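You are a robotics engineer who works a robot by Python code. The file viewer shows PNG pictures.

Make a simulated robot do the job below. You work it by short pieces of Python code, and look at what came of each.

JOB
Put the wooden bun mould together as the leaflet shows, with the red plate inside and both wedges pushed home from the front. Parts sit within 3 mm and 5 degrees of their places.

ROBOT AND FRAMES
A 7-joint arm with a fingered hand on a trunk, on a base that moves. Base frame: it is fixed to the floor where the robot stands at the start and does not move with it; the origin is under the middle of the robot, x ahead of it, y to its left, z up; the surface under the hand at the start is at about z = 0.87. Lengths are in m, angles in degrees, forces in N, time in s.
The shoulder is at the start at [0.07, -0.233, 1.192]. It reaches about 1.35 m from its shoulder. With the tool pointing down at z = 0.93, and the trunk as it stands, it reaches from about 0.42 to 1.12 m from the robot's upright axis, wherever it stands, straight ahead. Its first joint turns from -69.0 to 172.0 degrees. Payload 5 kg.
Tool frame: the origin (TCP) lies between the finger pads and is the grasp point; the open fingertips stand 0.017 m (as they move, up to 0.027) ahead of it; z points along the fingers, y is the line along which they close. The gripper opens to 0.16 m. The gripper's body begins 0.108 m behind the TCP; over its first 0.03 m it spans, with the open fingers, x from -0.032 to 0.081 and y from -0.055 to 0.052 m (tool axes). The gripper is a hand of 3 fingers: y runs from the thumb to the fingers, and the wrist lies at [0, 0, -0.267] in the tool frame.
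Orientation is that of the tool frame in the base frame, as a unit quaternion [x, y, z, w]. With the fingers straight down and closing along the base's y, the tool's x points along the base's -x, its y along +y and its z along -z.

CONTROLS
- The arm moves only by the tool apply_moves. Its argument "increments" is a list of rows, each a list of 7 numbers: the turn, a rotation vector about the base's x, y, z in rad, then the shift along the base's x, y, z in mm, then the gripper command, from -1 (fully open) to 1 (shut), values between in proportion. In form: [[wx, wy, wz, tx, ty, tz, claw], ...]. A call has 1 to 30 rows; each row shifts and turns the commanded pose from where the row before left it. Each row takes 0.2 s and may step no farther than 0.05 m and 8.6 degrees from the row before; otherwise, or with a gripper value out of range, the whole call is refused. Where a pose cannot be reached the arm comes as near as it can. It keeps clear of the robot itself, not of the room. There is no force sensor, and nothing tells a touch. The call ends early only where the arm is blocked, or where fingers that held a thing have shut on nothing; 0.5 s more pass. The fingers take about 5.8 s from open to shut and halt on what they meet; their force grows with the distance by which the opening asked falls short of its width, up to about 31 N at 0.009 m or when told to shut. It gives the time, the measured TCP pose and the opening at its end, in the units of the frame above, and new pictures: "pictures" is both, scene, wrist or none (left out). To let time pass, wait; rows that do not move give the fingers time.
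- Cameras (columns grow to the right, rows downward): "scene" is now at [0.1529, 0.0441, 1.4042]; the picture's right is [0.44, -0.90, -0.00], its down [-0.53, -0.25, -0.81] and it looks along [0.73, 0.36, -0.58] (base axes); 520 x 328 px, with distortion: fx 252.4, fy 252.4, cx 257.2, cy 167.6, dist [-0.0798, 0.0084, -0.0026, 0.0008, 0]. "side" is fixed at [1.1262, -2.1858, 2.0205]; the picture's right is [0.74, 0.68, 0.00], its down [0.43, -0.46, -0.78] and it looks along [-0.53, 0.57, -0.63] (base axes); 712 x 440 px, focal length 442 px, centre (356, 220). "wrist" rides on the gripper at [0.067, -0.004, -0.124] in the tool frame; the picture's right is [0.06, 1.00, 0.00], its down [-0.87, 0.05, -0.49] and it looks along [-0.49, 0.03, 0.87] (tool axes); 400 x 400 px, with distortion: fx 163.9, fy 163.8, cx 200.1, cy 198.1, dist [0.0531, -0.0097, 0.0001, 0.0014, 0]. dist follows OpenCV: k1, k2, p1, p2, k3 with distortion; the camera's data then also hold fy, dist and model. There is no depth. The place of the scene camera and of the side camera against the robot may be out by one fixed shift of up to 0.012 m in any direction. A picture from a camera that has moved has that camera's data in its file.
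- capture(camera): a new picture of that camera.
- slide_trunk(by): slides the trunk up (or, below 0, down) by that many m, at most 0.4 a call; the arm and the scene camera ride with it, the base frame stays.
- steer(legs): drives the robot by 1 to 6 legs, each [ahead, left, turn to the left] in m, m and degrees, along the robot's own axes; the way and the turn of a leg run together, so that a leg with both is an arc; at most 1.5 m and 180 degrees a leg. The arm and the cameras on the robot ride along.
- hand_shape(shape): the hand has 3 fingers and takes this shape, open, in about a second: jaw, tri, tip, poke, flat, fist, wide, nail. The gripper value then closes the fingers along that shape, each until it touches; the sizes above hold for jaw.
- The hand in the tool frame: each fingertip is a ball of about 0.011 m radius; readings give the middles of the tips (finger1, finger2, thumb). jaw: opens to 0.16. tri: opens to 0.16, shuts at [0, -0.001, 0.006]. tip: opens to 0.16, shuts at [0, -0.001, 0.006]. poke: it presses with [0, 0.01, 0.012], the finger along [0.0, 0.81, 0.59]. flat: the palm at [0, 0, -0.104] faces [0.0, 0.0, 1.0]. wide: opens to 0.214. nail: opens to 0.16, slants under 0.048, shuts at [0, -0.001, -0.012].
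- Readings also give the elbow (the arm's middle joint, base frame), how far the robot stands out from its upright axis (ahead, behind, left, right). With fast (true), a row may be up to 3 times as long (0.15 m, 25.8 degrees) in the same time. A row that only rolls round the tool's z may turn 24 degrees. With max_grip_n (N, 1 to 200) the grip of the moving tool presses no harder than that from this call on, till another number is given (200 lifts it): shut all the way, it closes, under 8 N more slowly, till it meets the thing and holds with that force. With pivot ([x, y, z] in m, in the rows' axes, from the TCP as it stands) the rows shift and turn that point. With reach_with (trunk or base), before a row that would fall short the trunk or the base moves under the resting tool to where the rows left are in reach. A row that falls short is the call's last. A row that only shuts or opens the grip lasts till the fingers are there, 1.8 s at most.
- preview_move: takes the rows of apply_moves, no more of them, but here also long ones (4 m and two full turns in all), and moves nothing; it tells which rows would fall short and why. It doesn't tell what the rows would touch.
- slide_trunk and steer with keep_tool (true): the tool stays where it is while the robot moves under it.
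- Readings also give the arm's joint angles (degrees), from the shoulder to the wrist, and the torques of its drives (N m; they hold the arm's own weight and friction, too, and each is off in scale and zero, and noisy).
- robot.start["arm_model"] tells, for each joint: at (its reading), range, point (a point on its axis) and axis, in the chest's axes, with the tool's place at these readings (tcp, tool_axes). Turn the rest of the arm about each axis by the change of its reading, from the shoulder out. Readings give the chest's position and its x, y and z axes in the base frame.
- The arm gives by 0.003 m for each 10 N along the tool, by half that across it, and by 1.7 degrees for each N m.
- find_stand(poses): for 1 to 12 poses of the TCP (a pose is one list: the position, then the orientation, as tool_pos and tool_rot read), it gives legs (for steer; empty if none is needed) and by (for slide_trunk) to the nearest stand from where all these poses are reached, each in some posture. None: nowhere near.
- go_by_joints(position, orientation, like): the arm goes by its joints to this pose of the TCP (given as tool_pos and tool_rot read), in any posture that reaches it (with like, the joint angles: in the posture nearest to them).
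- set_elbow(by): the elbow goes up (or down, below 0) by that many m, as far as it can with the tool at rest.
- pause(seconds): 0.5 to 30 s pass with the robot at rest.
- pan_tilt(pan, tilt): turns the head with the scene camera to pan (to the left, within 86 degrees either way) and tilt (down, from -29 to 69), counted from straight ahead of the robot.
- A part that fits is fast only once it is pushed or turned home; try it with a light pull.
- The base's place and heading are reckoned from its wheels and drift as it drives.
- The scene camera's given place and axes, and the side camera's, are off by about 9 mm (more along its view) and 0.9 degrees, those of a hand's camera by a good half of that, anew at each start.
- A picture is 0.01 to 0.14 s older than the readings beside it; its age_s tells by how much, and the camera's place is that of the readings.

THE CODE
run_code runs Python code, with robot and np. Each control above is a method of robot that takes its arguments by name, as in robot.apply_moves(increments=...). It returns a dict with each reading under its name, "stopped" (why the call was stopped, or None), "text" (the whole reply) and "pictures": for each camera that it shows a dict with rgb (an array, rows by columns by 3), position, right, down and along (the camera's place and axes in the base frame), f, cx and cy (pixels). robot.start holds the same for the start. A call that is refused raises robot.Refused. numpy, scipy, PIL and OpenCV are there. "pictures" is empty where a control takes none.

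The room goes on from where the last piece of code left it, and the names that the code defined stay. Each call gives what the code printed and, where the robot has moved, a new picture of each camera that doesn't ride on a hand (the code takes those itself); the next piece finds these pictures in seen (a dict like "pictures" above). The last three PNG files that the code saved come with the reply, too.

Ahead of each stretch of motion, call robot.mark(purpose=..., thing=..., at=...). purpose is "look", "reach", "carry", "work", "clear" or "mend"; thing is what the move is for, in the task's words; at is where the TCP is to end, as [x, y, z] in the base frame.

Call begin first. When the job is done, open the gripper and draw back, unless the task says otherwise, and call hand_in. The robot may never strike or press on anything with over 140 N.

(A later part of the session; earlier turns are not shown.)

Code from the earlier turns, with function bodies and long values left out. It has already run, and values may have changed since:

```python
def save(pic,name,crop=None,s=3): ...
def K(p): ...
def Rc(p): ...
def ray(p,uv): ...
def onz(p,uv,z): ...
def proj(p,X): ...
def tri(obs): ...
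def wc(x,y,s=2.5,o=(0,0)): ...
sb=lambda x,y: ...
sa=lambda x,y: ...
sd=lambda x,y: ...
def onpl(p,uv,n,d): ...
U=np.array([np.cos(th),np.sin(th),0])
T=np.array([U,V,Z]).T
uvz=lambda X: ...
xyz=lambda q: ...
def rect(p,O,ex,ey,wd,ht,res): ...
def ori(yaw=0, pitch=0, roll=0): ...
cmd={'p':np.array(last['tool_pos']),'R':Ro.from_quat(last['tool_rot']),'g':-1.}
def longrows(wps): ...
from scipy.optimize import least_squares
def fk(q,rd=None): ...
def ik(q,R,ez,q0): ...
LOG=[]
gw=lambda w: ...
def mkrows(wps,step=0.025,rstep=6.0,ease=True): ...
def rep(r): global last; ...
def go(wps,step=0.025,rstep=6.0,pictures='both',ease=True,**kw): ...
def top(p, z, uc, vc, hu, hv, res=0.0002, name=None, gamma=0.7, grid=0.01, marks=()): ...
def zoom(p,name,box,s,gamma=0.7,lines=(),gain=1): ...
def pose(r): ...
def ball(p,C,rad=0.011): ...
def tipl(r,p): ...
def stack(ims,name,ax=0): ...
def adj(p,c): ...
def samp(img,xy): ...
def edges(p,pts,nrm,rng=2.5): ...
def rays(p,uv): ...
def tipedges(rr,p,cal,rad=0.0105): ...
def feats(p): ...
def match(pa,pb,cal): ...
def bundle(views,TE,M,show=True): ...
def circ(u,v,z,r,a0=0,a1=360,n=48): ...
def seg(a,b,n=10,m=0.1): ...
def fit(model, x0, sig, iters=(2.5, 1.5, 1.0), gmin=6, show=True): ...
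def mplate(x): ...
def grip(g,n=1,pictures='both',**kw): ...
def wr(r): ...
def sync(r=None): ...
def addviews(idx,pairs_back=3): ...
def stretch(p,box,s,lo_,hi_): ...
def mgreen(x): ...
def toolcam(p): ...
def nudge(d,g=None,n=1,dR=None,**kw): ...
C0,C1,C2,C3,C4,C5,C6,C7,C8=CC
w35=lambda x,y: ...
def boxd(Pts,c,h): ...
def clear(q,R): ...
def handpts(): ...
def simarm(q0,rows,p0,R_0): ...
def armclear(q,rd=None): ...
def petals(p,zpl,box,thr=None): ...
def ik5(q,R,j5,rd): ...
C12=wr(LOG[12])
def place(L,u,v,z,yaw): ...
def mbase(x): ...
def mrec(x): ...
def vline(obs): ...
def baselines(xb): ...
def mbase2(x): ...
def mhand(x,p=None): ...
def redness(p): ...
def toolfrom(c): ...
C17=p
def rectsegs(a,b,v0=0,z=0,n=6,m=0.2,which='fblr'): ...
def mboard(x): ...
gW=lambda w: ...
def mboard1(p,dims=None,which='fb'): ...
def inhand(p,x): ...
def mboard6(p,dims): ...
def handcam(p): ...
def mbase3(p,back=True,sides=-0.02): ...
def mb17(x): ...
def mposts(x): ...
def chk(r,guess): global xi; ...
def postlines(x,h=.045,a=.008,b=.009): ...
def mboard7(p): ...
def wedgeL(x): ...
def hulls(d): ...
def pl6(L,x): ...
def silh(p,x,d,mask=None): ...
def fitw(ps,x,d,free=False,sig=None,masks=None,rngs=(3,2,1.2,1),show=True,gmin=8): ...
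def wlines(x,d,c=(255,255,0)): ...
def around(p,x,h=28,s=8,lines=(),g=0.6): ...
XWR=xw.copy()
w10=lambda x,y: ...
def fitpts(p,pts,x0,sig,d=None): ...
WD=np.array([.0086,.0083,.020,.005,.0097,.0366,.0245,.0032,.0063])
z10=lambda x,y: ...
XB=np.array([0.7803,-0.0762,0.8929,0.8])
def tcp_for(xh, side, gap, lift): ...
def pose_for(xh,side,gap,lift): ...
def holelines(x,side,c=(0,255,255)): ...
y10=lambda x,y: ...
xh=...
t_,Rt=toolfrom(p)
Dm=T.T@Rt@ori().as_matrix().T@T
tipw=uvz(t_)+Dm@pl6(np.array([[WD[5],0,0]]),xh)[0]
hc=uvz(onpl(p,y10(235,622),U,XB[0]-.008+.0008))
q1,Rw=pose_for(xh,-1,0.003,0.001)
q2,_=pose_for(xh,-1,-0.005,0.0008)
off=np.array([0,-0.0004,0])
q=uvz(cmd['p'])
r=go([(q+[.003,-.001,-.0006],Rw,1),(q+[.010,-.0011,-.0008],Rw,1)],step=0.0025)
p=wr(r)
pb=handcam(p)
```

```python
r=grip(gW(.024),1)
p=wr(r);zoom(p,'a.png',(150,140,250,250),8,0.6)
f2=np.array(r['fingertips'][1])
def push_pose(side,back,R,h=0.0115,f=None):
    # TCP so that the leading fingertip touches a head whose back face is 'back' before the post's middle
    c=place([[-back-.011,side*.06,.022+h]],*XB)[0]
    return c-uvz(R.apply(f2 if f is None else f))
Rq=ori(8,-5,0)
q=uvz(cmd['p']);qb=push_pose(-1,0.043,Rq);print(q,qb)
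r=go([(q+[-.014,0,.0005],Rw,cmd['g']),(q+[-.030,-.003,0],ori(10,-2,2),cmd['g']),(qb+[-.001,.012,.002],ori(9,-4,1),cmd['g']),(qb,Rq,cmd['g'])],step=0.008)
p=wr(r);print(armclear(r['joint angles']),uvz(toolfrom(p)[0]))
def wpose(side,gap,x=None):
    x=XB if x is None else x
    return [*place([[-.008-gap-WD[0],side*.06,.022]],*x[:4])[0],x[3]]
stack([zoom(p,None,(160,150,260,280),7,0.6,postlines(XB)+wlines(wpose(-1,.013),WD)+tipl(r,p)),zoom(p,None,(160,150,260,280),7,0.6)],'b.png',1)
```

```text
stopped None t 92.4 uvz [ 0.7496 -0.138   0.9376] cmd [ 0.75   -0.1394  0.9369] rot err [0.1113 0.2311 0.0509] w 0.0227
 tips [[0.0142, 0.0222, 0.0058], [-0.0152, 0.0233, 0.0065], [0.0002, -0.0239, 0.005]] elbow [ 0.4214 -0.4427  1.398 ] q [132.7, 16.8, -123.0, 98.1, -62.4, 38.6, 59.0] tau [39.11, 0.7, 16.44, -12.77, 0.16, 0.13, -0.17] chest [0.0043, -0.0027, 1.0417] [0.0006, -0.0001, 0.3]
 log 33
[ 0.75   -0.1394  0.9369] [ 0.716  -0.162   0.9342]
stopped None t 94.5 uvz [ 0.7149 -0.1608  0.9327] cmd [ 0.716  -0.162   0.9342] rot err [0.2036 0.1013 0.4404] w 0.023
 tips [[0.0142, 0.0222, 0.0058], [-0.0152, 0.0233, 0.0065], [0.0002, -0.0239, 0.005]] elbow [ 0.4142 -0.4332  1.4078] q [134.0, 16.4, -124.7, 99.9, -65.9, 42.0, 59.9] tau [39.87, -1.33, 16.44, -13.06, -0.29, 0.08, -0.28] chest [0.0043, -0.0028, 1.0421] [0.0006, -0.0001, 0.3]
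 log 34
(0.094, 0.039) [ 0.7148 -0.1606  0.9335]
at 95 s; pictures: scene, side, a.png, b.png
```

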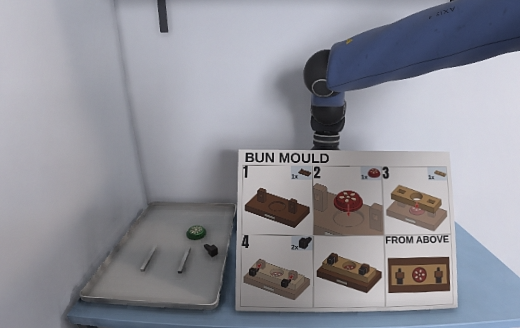

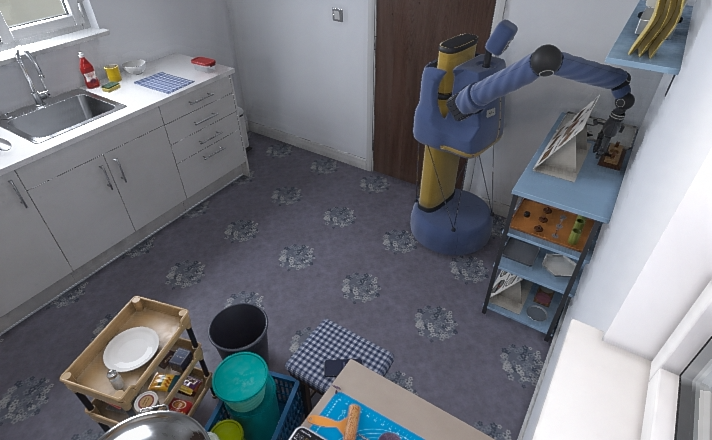

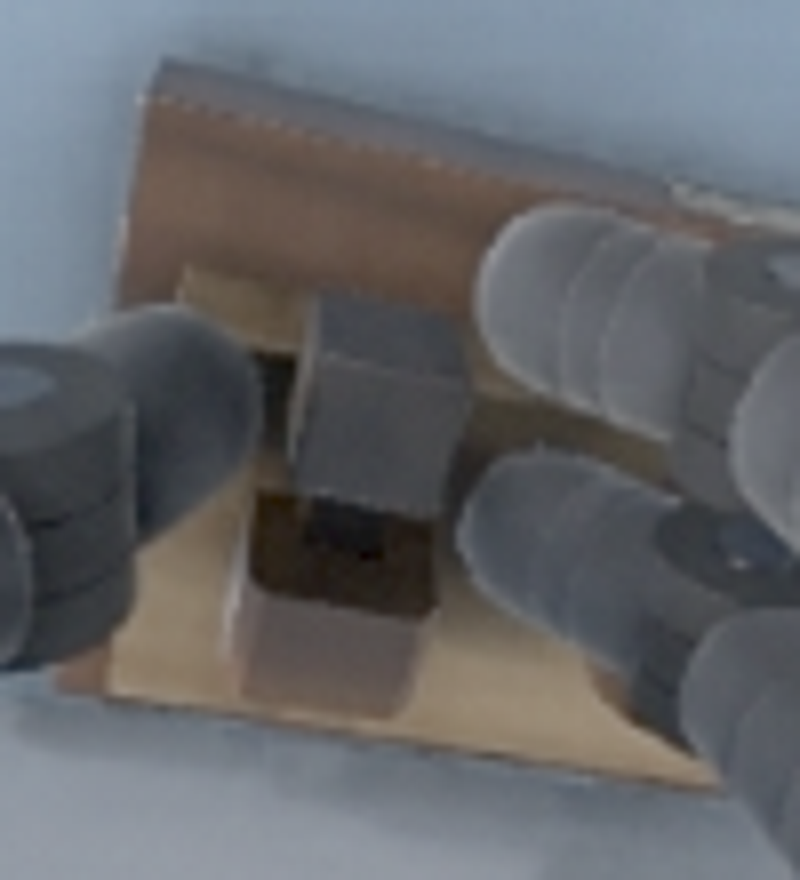

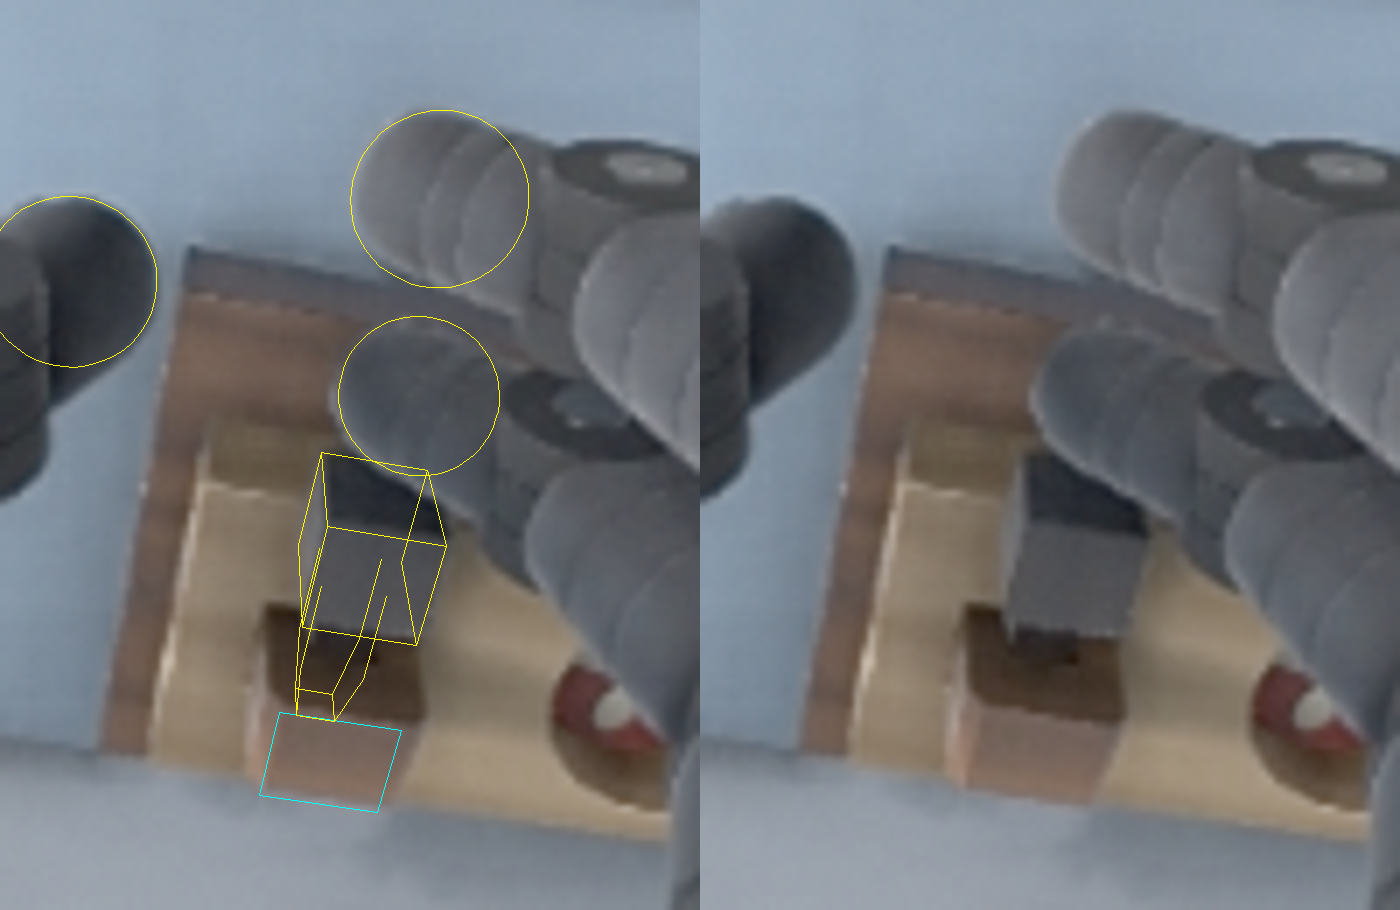

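```python
robot.mark(purpose="work",thing="first wedge",at=[float(a) for a in xyz(push_pose(-1,0.024,Rq))])
r=go([(push_pose(-1,0.026,Rq),Rq,cmd['g'])],step=0.003)
def show(r,side,gap,box=(160,150,260,280)):
    p=wr(r);print(uvz(toolfrom(p)[0]))
    stack([zoom(p,None,box,7,0.6,postlines(XB)+wlines(wpose(side,gap),WD)+baselines([*XB,.05,.095])[:1]),zoom(p,None,box,7,0.6)],'b.png',1);return p
p=show(r,-1,.002)
```

```text
stopped None t 96.6 uvz [ 0.7325 -0.1617  0.934 ] cmd [ 0.733  -0.1618  0.9342] rot err [ 0.2022 -0.0132  0.4412] w 0.023
 tips [[0.0142, 0.0222, 0.0058], [-0.0148, 0.022, 0.0065], [0.0002, -0.0239, 0.005]] elbow [ 0.4203 -0.4228  1.404 ] q [133.4, 15.2, -125.4, 97.2, -66.4, 42.7, 58.0] tau [39.33, 1.3, 14.89, -14.72, 0.37, -0.92, -0.11] chest [0.0039, -0.0028, 1.0421] [0.0006, -0.0001, 0.3]
 log 35
[ 0.7311 -0.1612  0.9347]
at 97 s; pictures: scene, side, b.png
```

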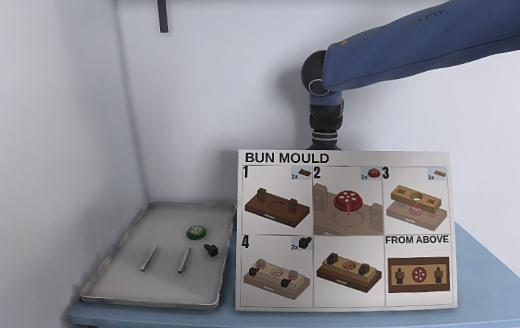

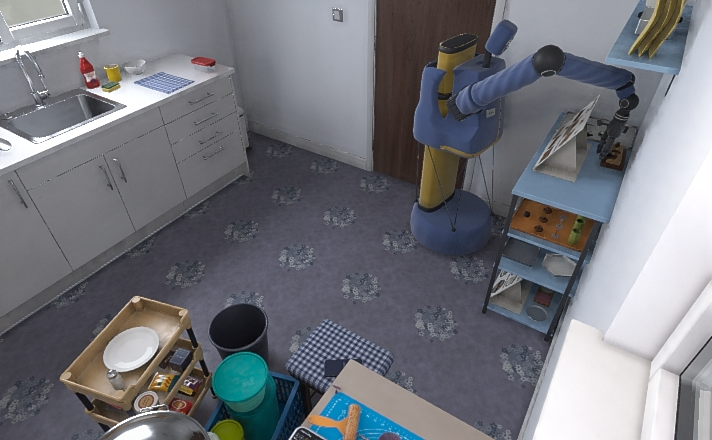

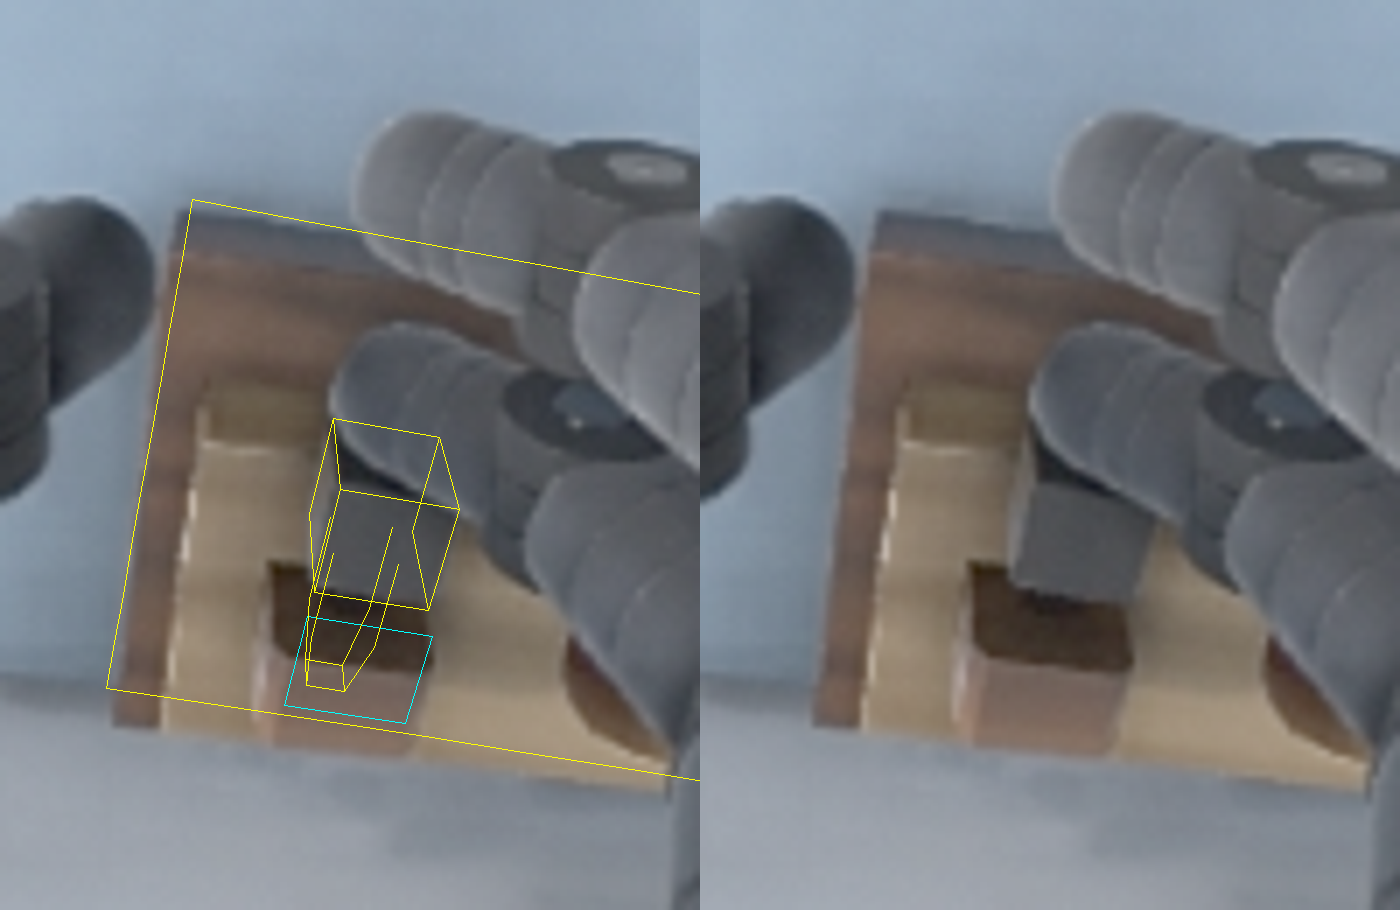

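```python
C35=p;C34=wr(LOG[34])
stack([stretch(c,(178,195,238,272),12,10,140) for c in (C34,C35)],'a.png',1)
zoom(C35,'b.png',(140,140,350,300),6.5,0.7)
zoom(seen['side'],'c.png',(585,130,645,180),18,0.7)
```

```text
at 97 s; pictures: a.png, b.png, c.png
```

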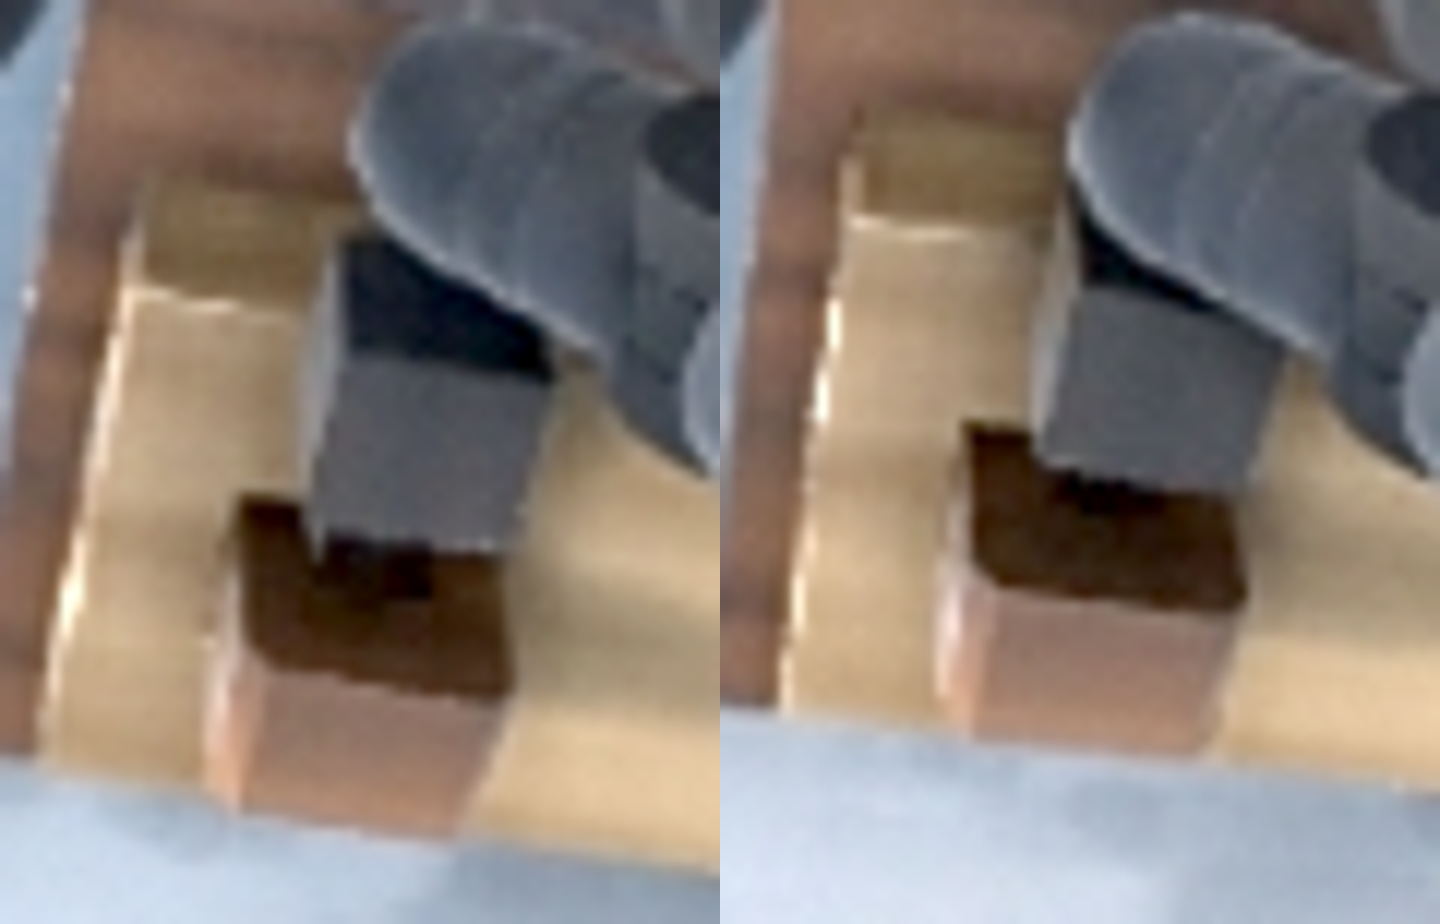

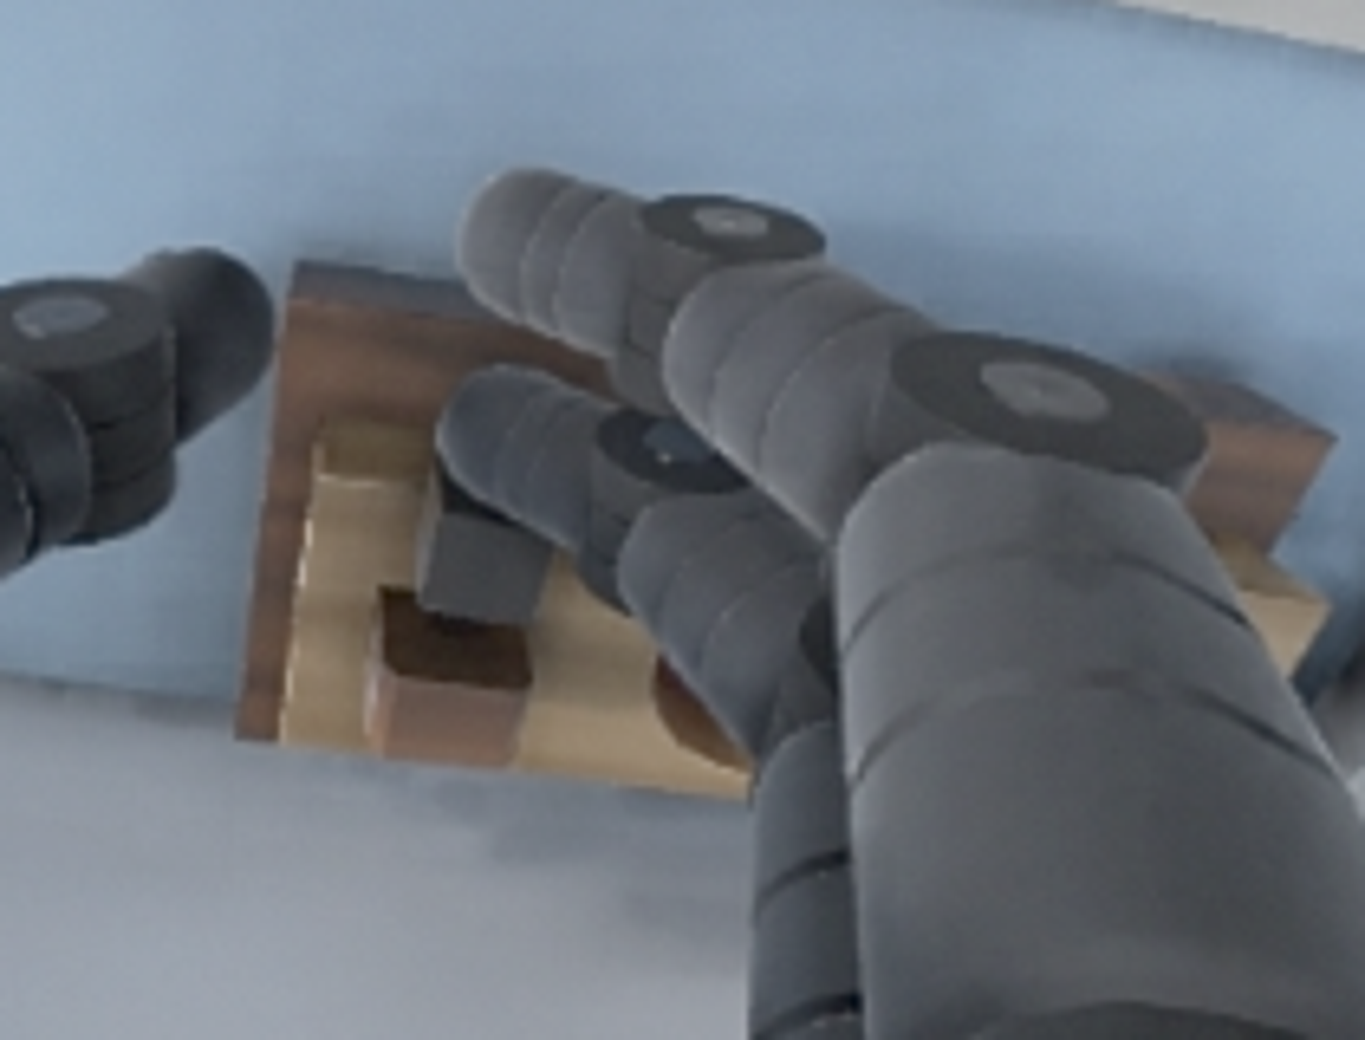

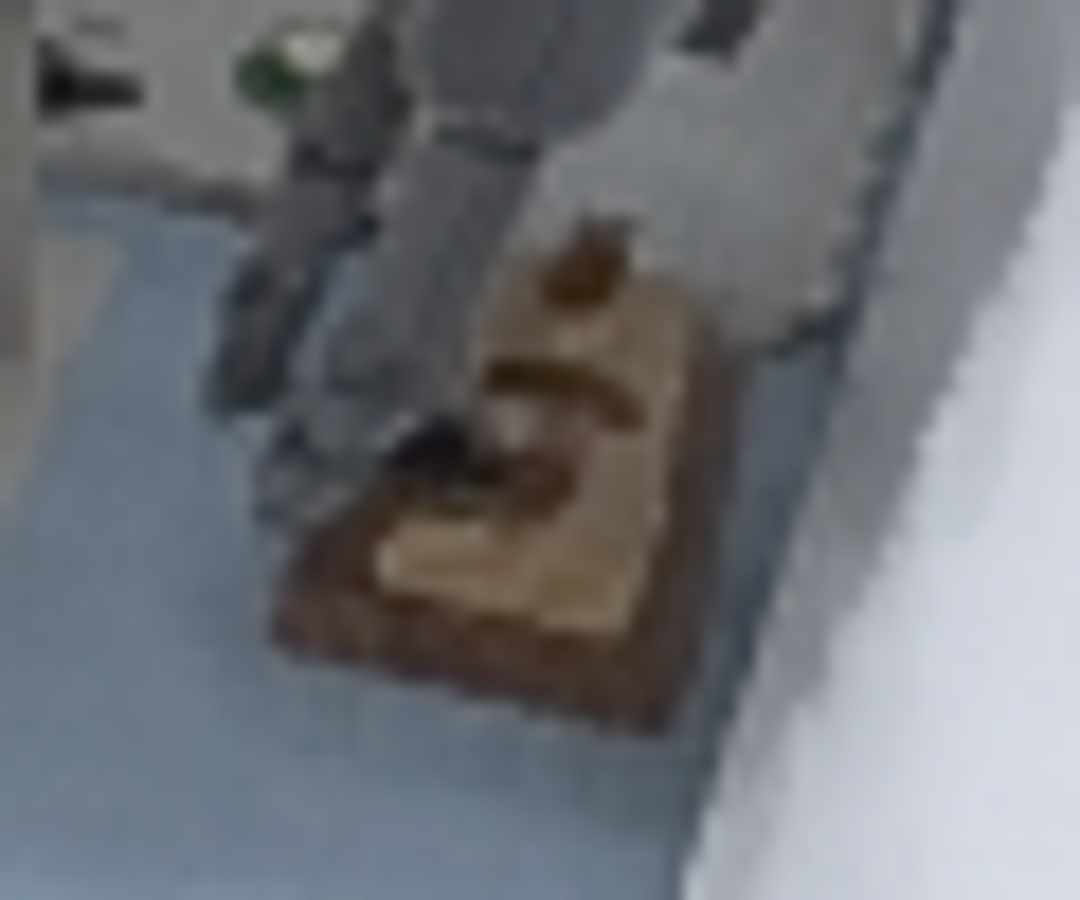

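```python
def fitbase_pts(p,pts,x0):
    A=np.array([a for a,b in pts],float);B=np.array([b for a,b in pts]);x0=np.array(x0,float);sig=np.array([.05,.05,.0007,20])
    s=least_squares(lambda x:np.r_[(x-x0)/sig,(proj(p,place(A,*x)@T.T)-B).ravel()/.4],x0,x_scale=sig);print('base',s.x,np.round(s.fun[4:]*.4,1));return s.x
def rel(xw,xb): 
    return np.r_[place([np.array(xw[:3])-xb[:3]],0,0,0,-xb[3])[0]*1000,xw[3]-xb[3],xw[4:]]
a12=lambda x,y: wc(x%720,y,12,(178,195));b65=lambda x,y: wc(x,y,6.5,(140,140))
xb35=fitbase_pts(C35,[((-.05,-.095,0),b65(287,296)),((.05,-.095,0),b65(234,739)),((-.05,.095,0),b65(1338,439)),((-.008,-.069,.045),a12(997,586)),((-.008,-.051,.045),a12(1228,614)),((.008,-.069,.045),a12(968,737))],XB)
xw35=fitpts(C35,dict(br=a12(1083,278),fr=a12(1044,462),fl=a12(1246,498)),[0.755,-.135,xb35[2]+.022,0,0,0],np.array([.02,.02,.0002,20,.3,.3]))
print(rel(xw35,xb35))
xb34=fitbase_pts(C34,[((-.05,-.095,0),wc(883-700,290,7,(160,150))),((.05,-.095,0),wc(800-700,754,7,(160,150))),((-.008,-.069,.045),a12(270,667)),((-.008,-.051,.045),a12(490,703)),((.008,-.069,.045),a12(238,810))],XB)
xw34=fitpts(C34,dict(br=a12(349,350),bl=a12(556,385),fr=a12(318,530),fl=a12(516,555),bbr=a12(340,236)),[0.755,-.135,xb34[2]+.022,0,0,0],np.array([.02,.02,.0002,20,.3,.3]))
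print(rel(xw34,xb34))
```

```text
base [ 0.7842 -0.0766  0.8933  3.4906] [-0.2 -0.3 -0.2 -0.1 -0.2 -0.1  0.6  0.2 -0.7  0.   0.7  0.1]
pose [ 0.7608 -0.1369  0.9153  1.771  -0.052   0.0526] res [ 0.3  0.4  0.   0.  -0.3 -0.5]
[-27.0854 -58.7671  22.0232  -1.7197  -0.052    0.0526]
base [ 0.7794 -0.0752  0.8925  0.6162] [-0.5 -0.1 -0.5 -0.3  0.7  0.2 -0.2 -0.1  0.3  0.2]
pose [ 0.7508 -0.1359  0.9145  3.5571 -0.0683  0.0372] res [ 0.2  0.6  0.  -0.2 -0.1  0.1 -0.2 -0.   0.  -0.4]
[-29.2563 -60.3117  21.9944   2.9409  -0.0683   0.0372]
at 97 s; pictures: none, as the robot has not moved
```

```python
def loc(p,uv,xb,h): return place([uvz(onz(p,uv,xb[2]+h))-xb[:3]],0,0,0,-xb[3])[0]*1000
def edgepos(p,xb,u,v0,v1,h,rng=1.5):
    L=place(seg((u,v0,h),(u,v1,h),12,0),*xb);q=proj(p,L@T.T);t=np.gradient(q,axis=0);n=np.c_[-t[:,1],t[:,0]];n/=np.linalg.norm(n,axis=1)[:,None]
    e,g=edges(p,q,n,rng);return round(float(np.mean([loc(p,x,xb,h)[0] for x in e[g>3]])),2)
for c,xb_ in ((C34,xb34),(C35,xb35)):
    print('post top front',edgepos(c,xb_,-.008,-.067,-.053,.045),'back',edgepos(c,xb_,.008,-.067,-.053,.045),'slot front',edgepos(c,xb_,-.009,-.071,-.067,.022),'board back',edgepos(c,xb_,.029,-.084,-.074,.022),edgepos(c,xb_,.029,-.04,-.01,.022),'board front',edgepos(c,xb_,-.029,-.083,-.072,.022),'base back',edgepos(c,xb_,.05,-.093,-.088,0))
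stack([top(c,xb_[2]+.022,xb_[0]+.003*(c is C35),xb_[1]-.06,.045,.03,.0001,grid=0,gamma=.55) for c,xb_ in ((C34,xb34),(C35,xb35))],'a.png',1)
stack([around(c,XWR,22,14,g=.5) for c in (C3,C12)],'b.png',1)
c=proj(C17,xyz(XWR[:3]))[0].astype(int)
stack([zoom(C17,None,(c[0]-20,c[1]-30,c[0]+35,c[1]+40),12,.55),zoom(wr(LOG[15]),None,(150,85,205,155),12,.55)],'c.png',1)
```

```text
post top front -8.01 back 8.26 slot front -8.17 board back 29.38 29.63 board front -28.46 base back 50.25
post top front -7.83 back 8.23 slot front -7.91 board back 29.06 29.55 board front -28.25 base back 50.15
at 97 s; pictures: a.png, b.png, c.png
```

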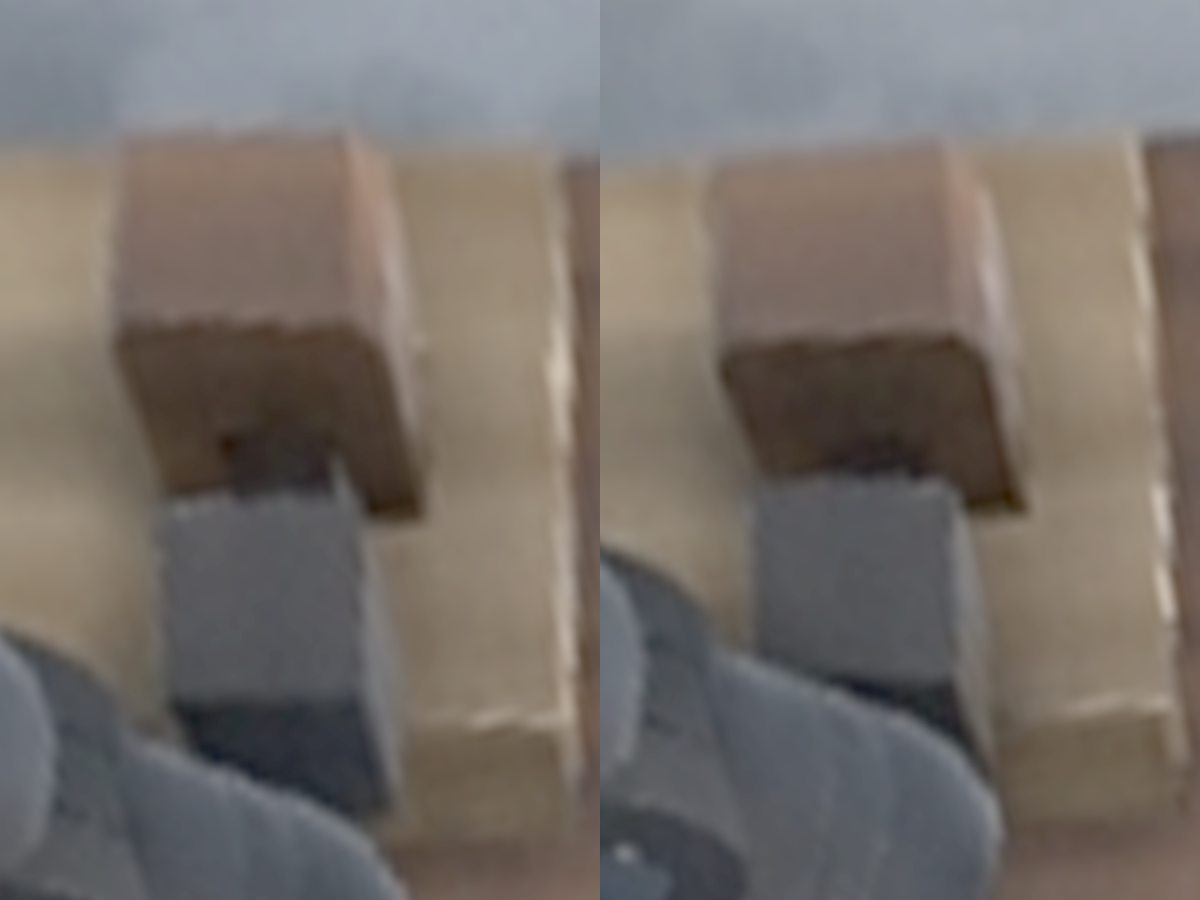

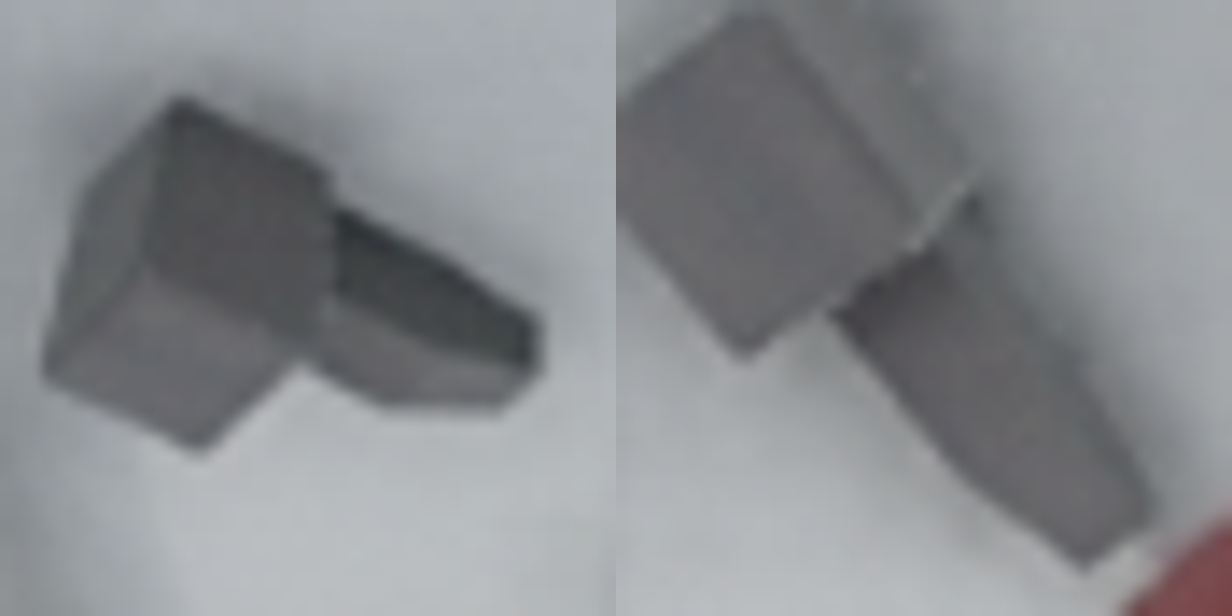

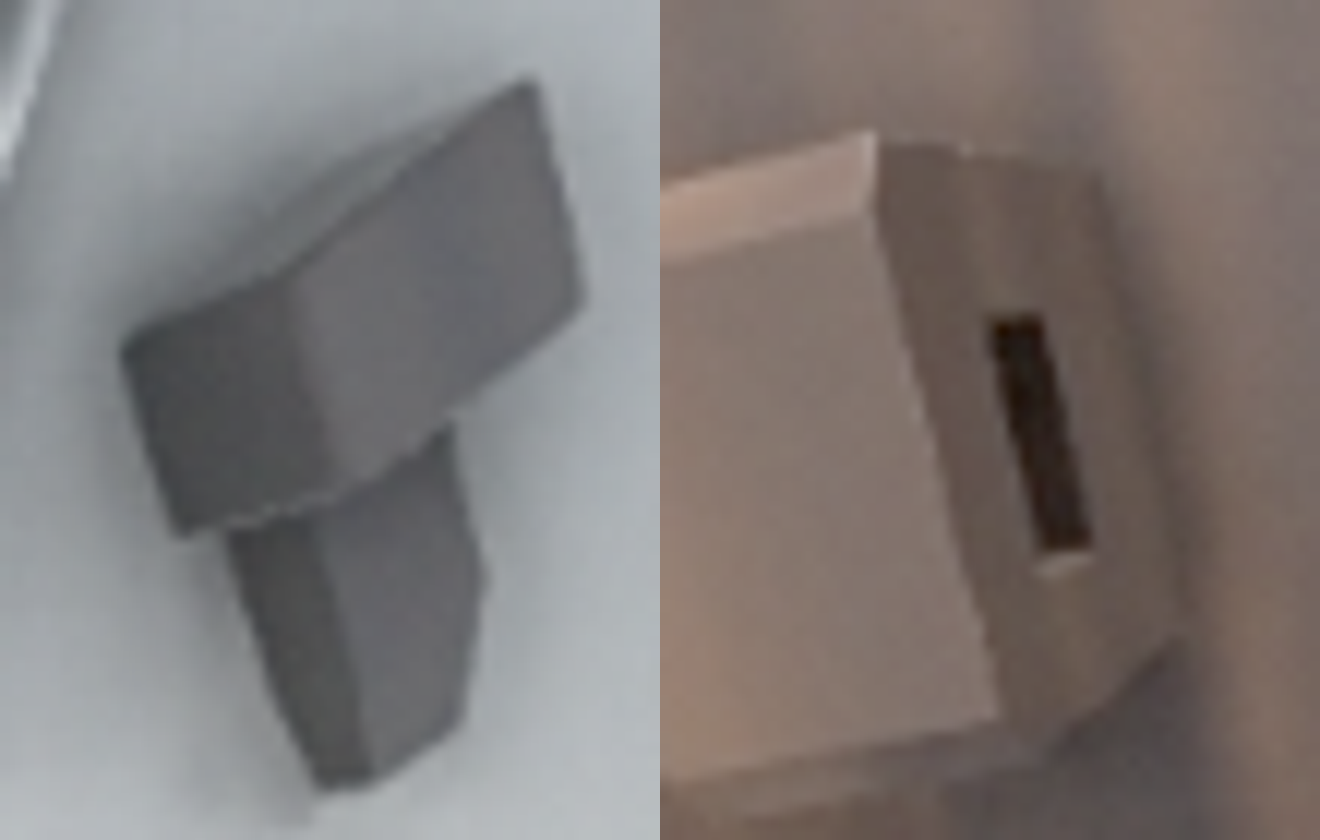

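```python
XB=xb35.copy();XB[2]=0.8929
q=uvz(cmd['p'])
robot.mark(purpose="work",thing="first wedge",at=[float(a) for a in xyz(push_pose(-1,0.024,Rq))])
r=go([(q+[-.0035,0,-.0005],Rq,cmd['g']),(q+[-.0035,-.0003,-.0062],Rq,cmd['g']),(q+[-.001,-.0004,-.0068],Rq,cmd['g']),(q+[.0035,-.0003,-.0078],Rq,cmd['g'])],step=0.002)
p=show(r,-1,.007)
```

```text
stopped None t 99.1 uvz [ 0.7365 -0.1605  0.9262] cmd [ 0.7365 -0.1621  0.9264] rot err [ 0.3117 -0.0145  0.3231] w 0.0237
 tips [[0.0142, 0.0222, 0.0058], [-0.0151, 0.0239, 0.0063], [0.0002, -0.0239, 0.005]] elbow [ 0.422  -0.4229  1.402 ] q [133.0, 14.9, -126.0, 96.9, -65.6, 42.4, 58.2] tau [39.63, 1.17, 14.63, -12.36, -0.28, 0.17, -0.21] chest [0.0044, -0.0027, 1.0415] [0.0006, -0.0001, 0.3]
 log 36
[ 0.7352 -0.1626  0.925 ]
at 99 s; pictures: scene, side, b.png
```

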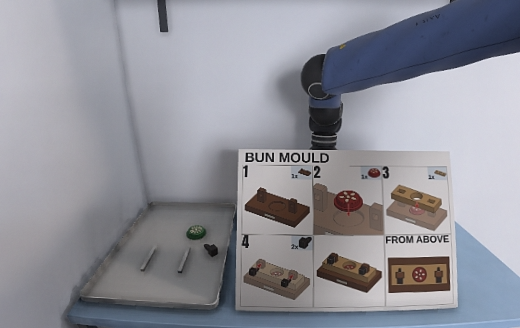

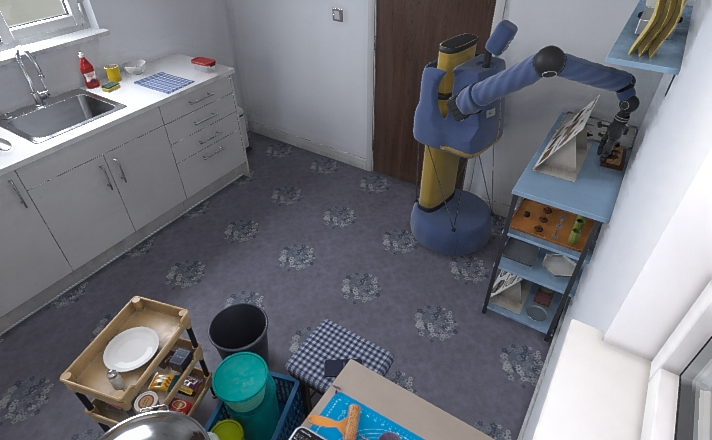

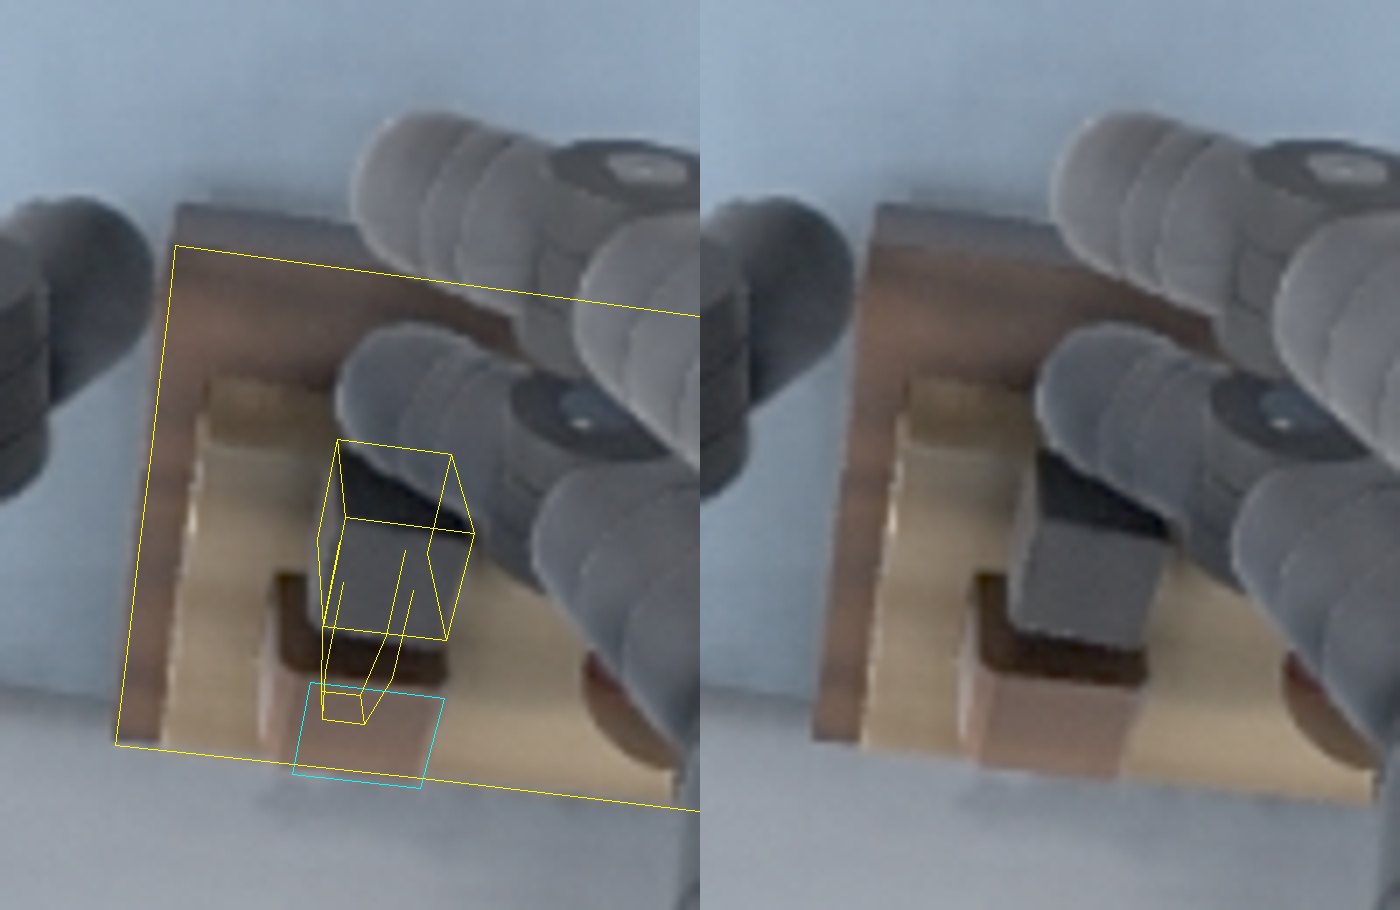

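```python
q=uvz(cmd['p'])
r=go([(q+[-.0015,0,.001],Rq,cmd['g']),(q+[-.0013,0,.0076],Rq,cmd['g']),(q+[.001,0,.0078],Rq,cmd['g']),(q+[.0075,.0003,.0072],Rq,cmd['g'])],step=0.0022)
p=show(r,-1,.0)
zoom(seen['side'] if False else robot.capture(camera='side')['pictures']['side'],'c.png',(585,130,645,180),14,0.7)
```

```text
stopped None t 101.4 uvz [ 0.7432 -0.1613  0.9329] cmd [ 0.744  -0.1618  0.9336] rot err [0.0955 0.2171 0.5576] w 0.0233
 tips [[0.0142, 0.0222, 0.0058], [-0.0153, 0.0214, 0.0066], [0.0002, -0.0239, 0.005]] elbow [ 0.4269 -0.4192  1.4007] q [133.2, 14.4, -126.1, 95.3, -66.3, 43.3, 56.9] tau [40.24, 0.83, 14.69, -15.89, 0.42, -0.61, -0.17] chest [0.0041, -0.0027, 1.0415] [0.0006, -0.0001, 0.3]
 log 37
[ 0.7436 -0.1619  0.9332]
at 101 s; pictures: scene, side, b.png, c.png
```

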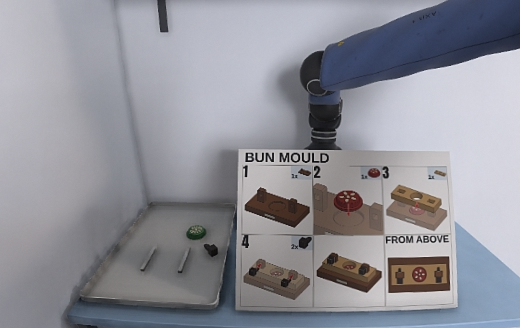

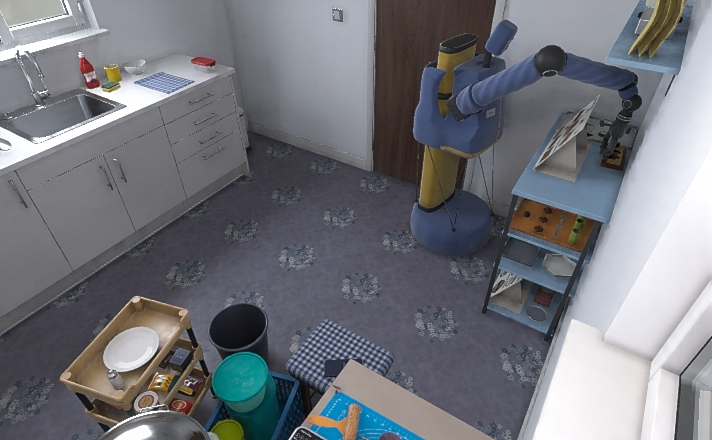

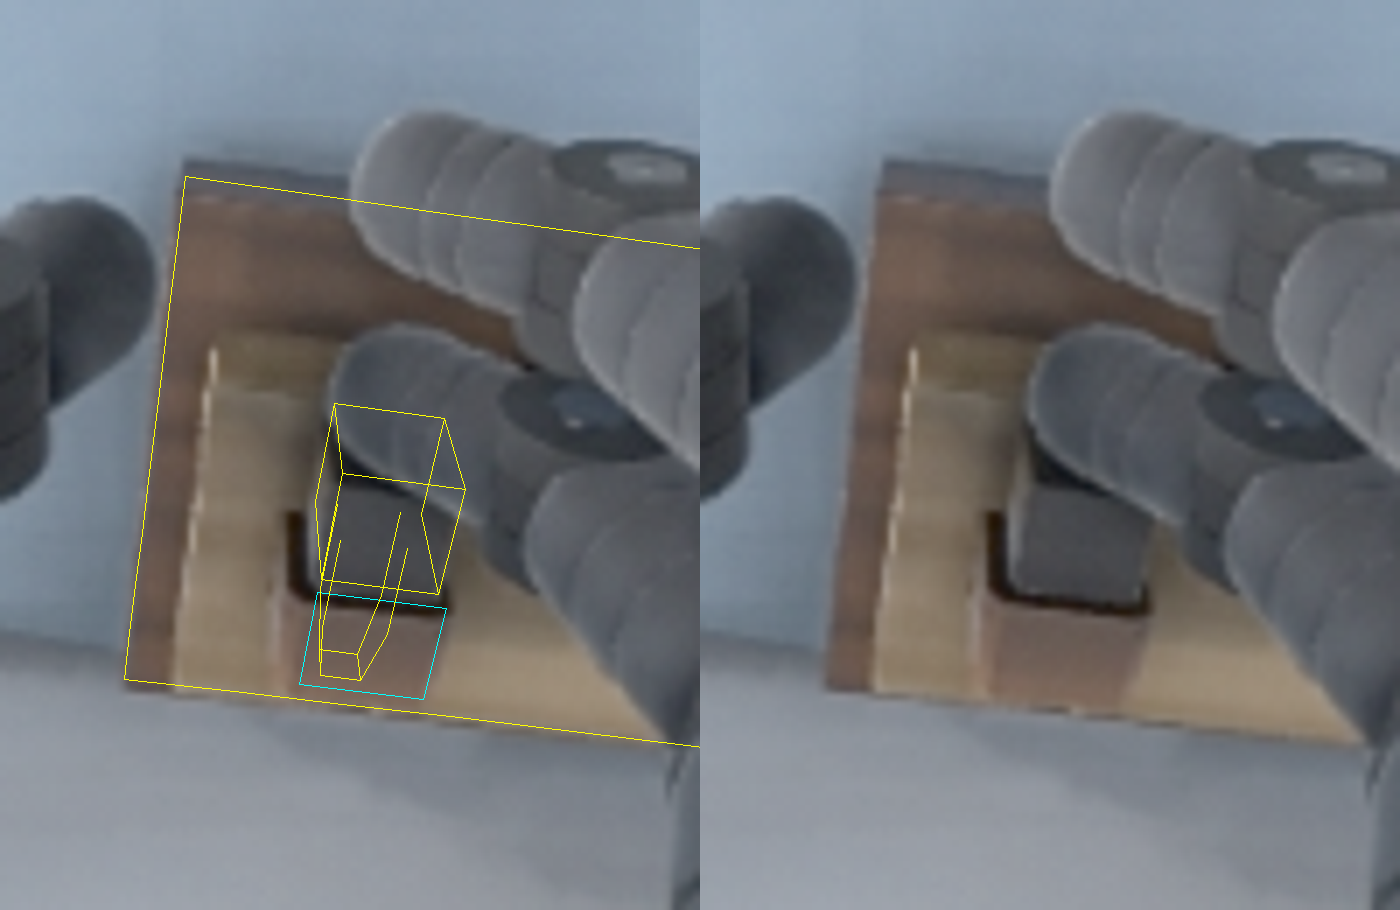

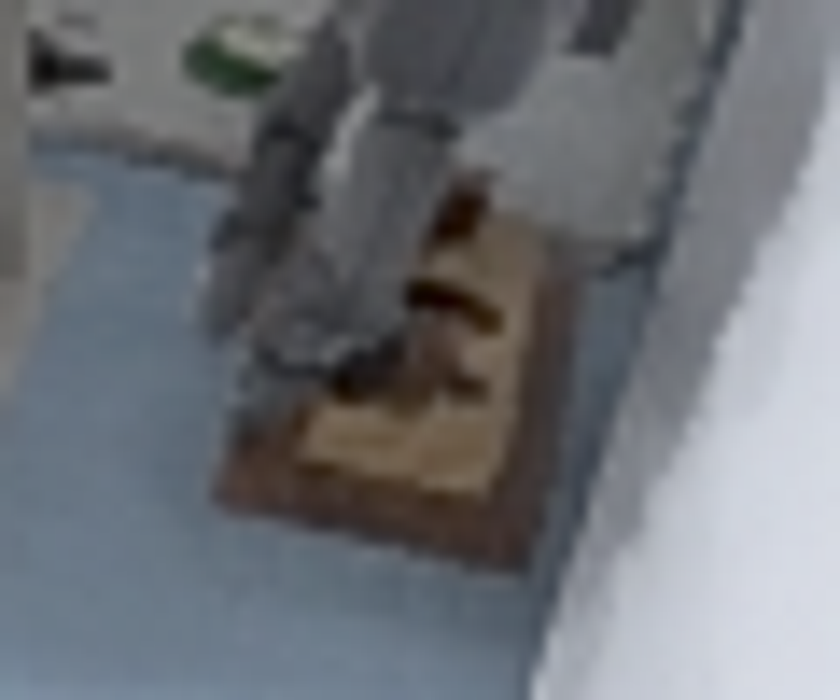

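```python
def mpostR(p,side):
    s=side*.06
    def m(x):
        o=[seg((-.008,s-.007,.045),(-.008,s+.007,.045),8,0),seg((.008,s-.007,.045),(.008,s+.007,.045),8,0)]
        if side<0: o+=[seg((-.05,-.095,0),(.05,-.095,0),16),seg((-.05,-.093,-.022),(-.05,-.072,-.022),8,0),seg((-.05,.08,-.022),(-.05,.093,-.022),6,0),seg((-.045,.095,0),(-.025,.095,0),6,0)]
        return [(p,place(L,*x[:4])) for L in o]
    return m
xb_=fit(mpostR(p,-1),XB+[.001,0,0,.7],[.005,.005,.0005,3],gmin=3)
print('post front',edgepos(p,xb_,-.008,-.067,-.053,.045,1),'head front',edgepos(p,xb_,-.0085,-.066,-.054,.042,1),'head back',edgepos(p,xb_,-.0255,-.067,-.061,.042,1.5))
XB=xb_.copy();XB[2]=.8929
def pinch_pose(side,back=.0195):
    R=ori(XB[3]+22.6);c=place([[-back,side*.06,.022+.0232]],*XB)[0]
    return c-uvz(R.apply([-.0075,-.0003,0])),R
qp,Rn=pinch_pose(-1);q=uvz(cmd['p']);ax=place([[1,0,0]],0,0,0,XB[3])[0];print(q,qp)
robot.mark(purpose="work",thing="first wedge",at=[float(a) for a in xyz(qp)])
r=go([(q+[-.004,.002,.002],ori(10,-4),cmd['g']),(qp-ax*.016+[0,-.002,.0005],Rn,cmd['g']),(qp,Rn,cmd['g'])],step=0.006,rstep=4)
p=show(r,-1,.0,(150,130,250,260))
```

```text
fit [ 0.786  -0.077   0.8925  4.189 ] 
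 sd [0.0002 0.0001 0.0002 0.0931] rms px 0.2403589853665491 [8, 3, 14, 8, 6, 6]
post front -8.18 head front -8.17 head back -25.55
[ 0.744  -0.1618  0.9336] [ 0.7641 -0.1414  0.9381]
stopped None t 103.7 uvz [ 0.7631 -0.1414  0.9372] cmd [ 0.7641 -0.1414  0.9381] rot err [-0.148   0.2093  0.0646] w 0.024
 tips [[0.0142, 0.0222, 0.0058], [-0.0146, 0.0227, 0.0061], [0.0002, -0.0239, 0.005]] elbow [ 0.422  -0.4025  1.414 ] q [134.4, 13.1, -127.0, 95.8, -61.1, 40.2, 42.5] tau [40.17, 0.95, 16.12, -13.85, -0.05, -0.17, -0.15] chest [0.006, -0.0021, 1.0416] [0.0006, -0.0001, 0.3]
 log 38
[ 0.7644 -0.1413  0.9369]
at 104 s; pictures: scene, side, b.png
```

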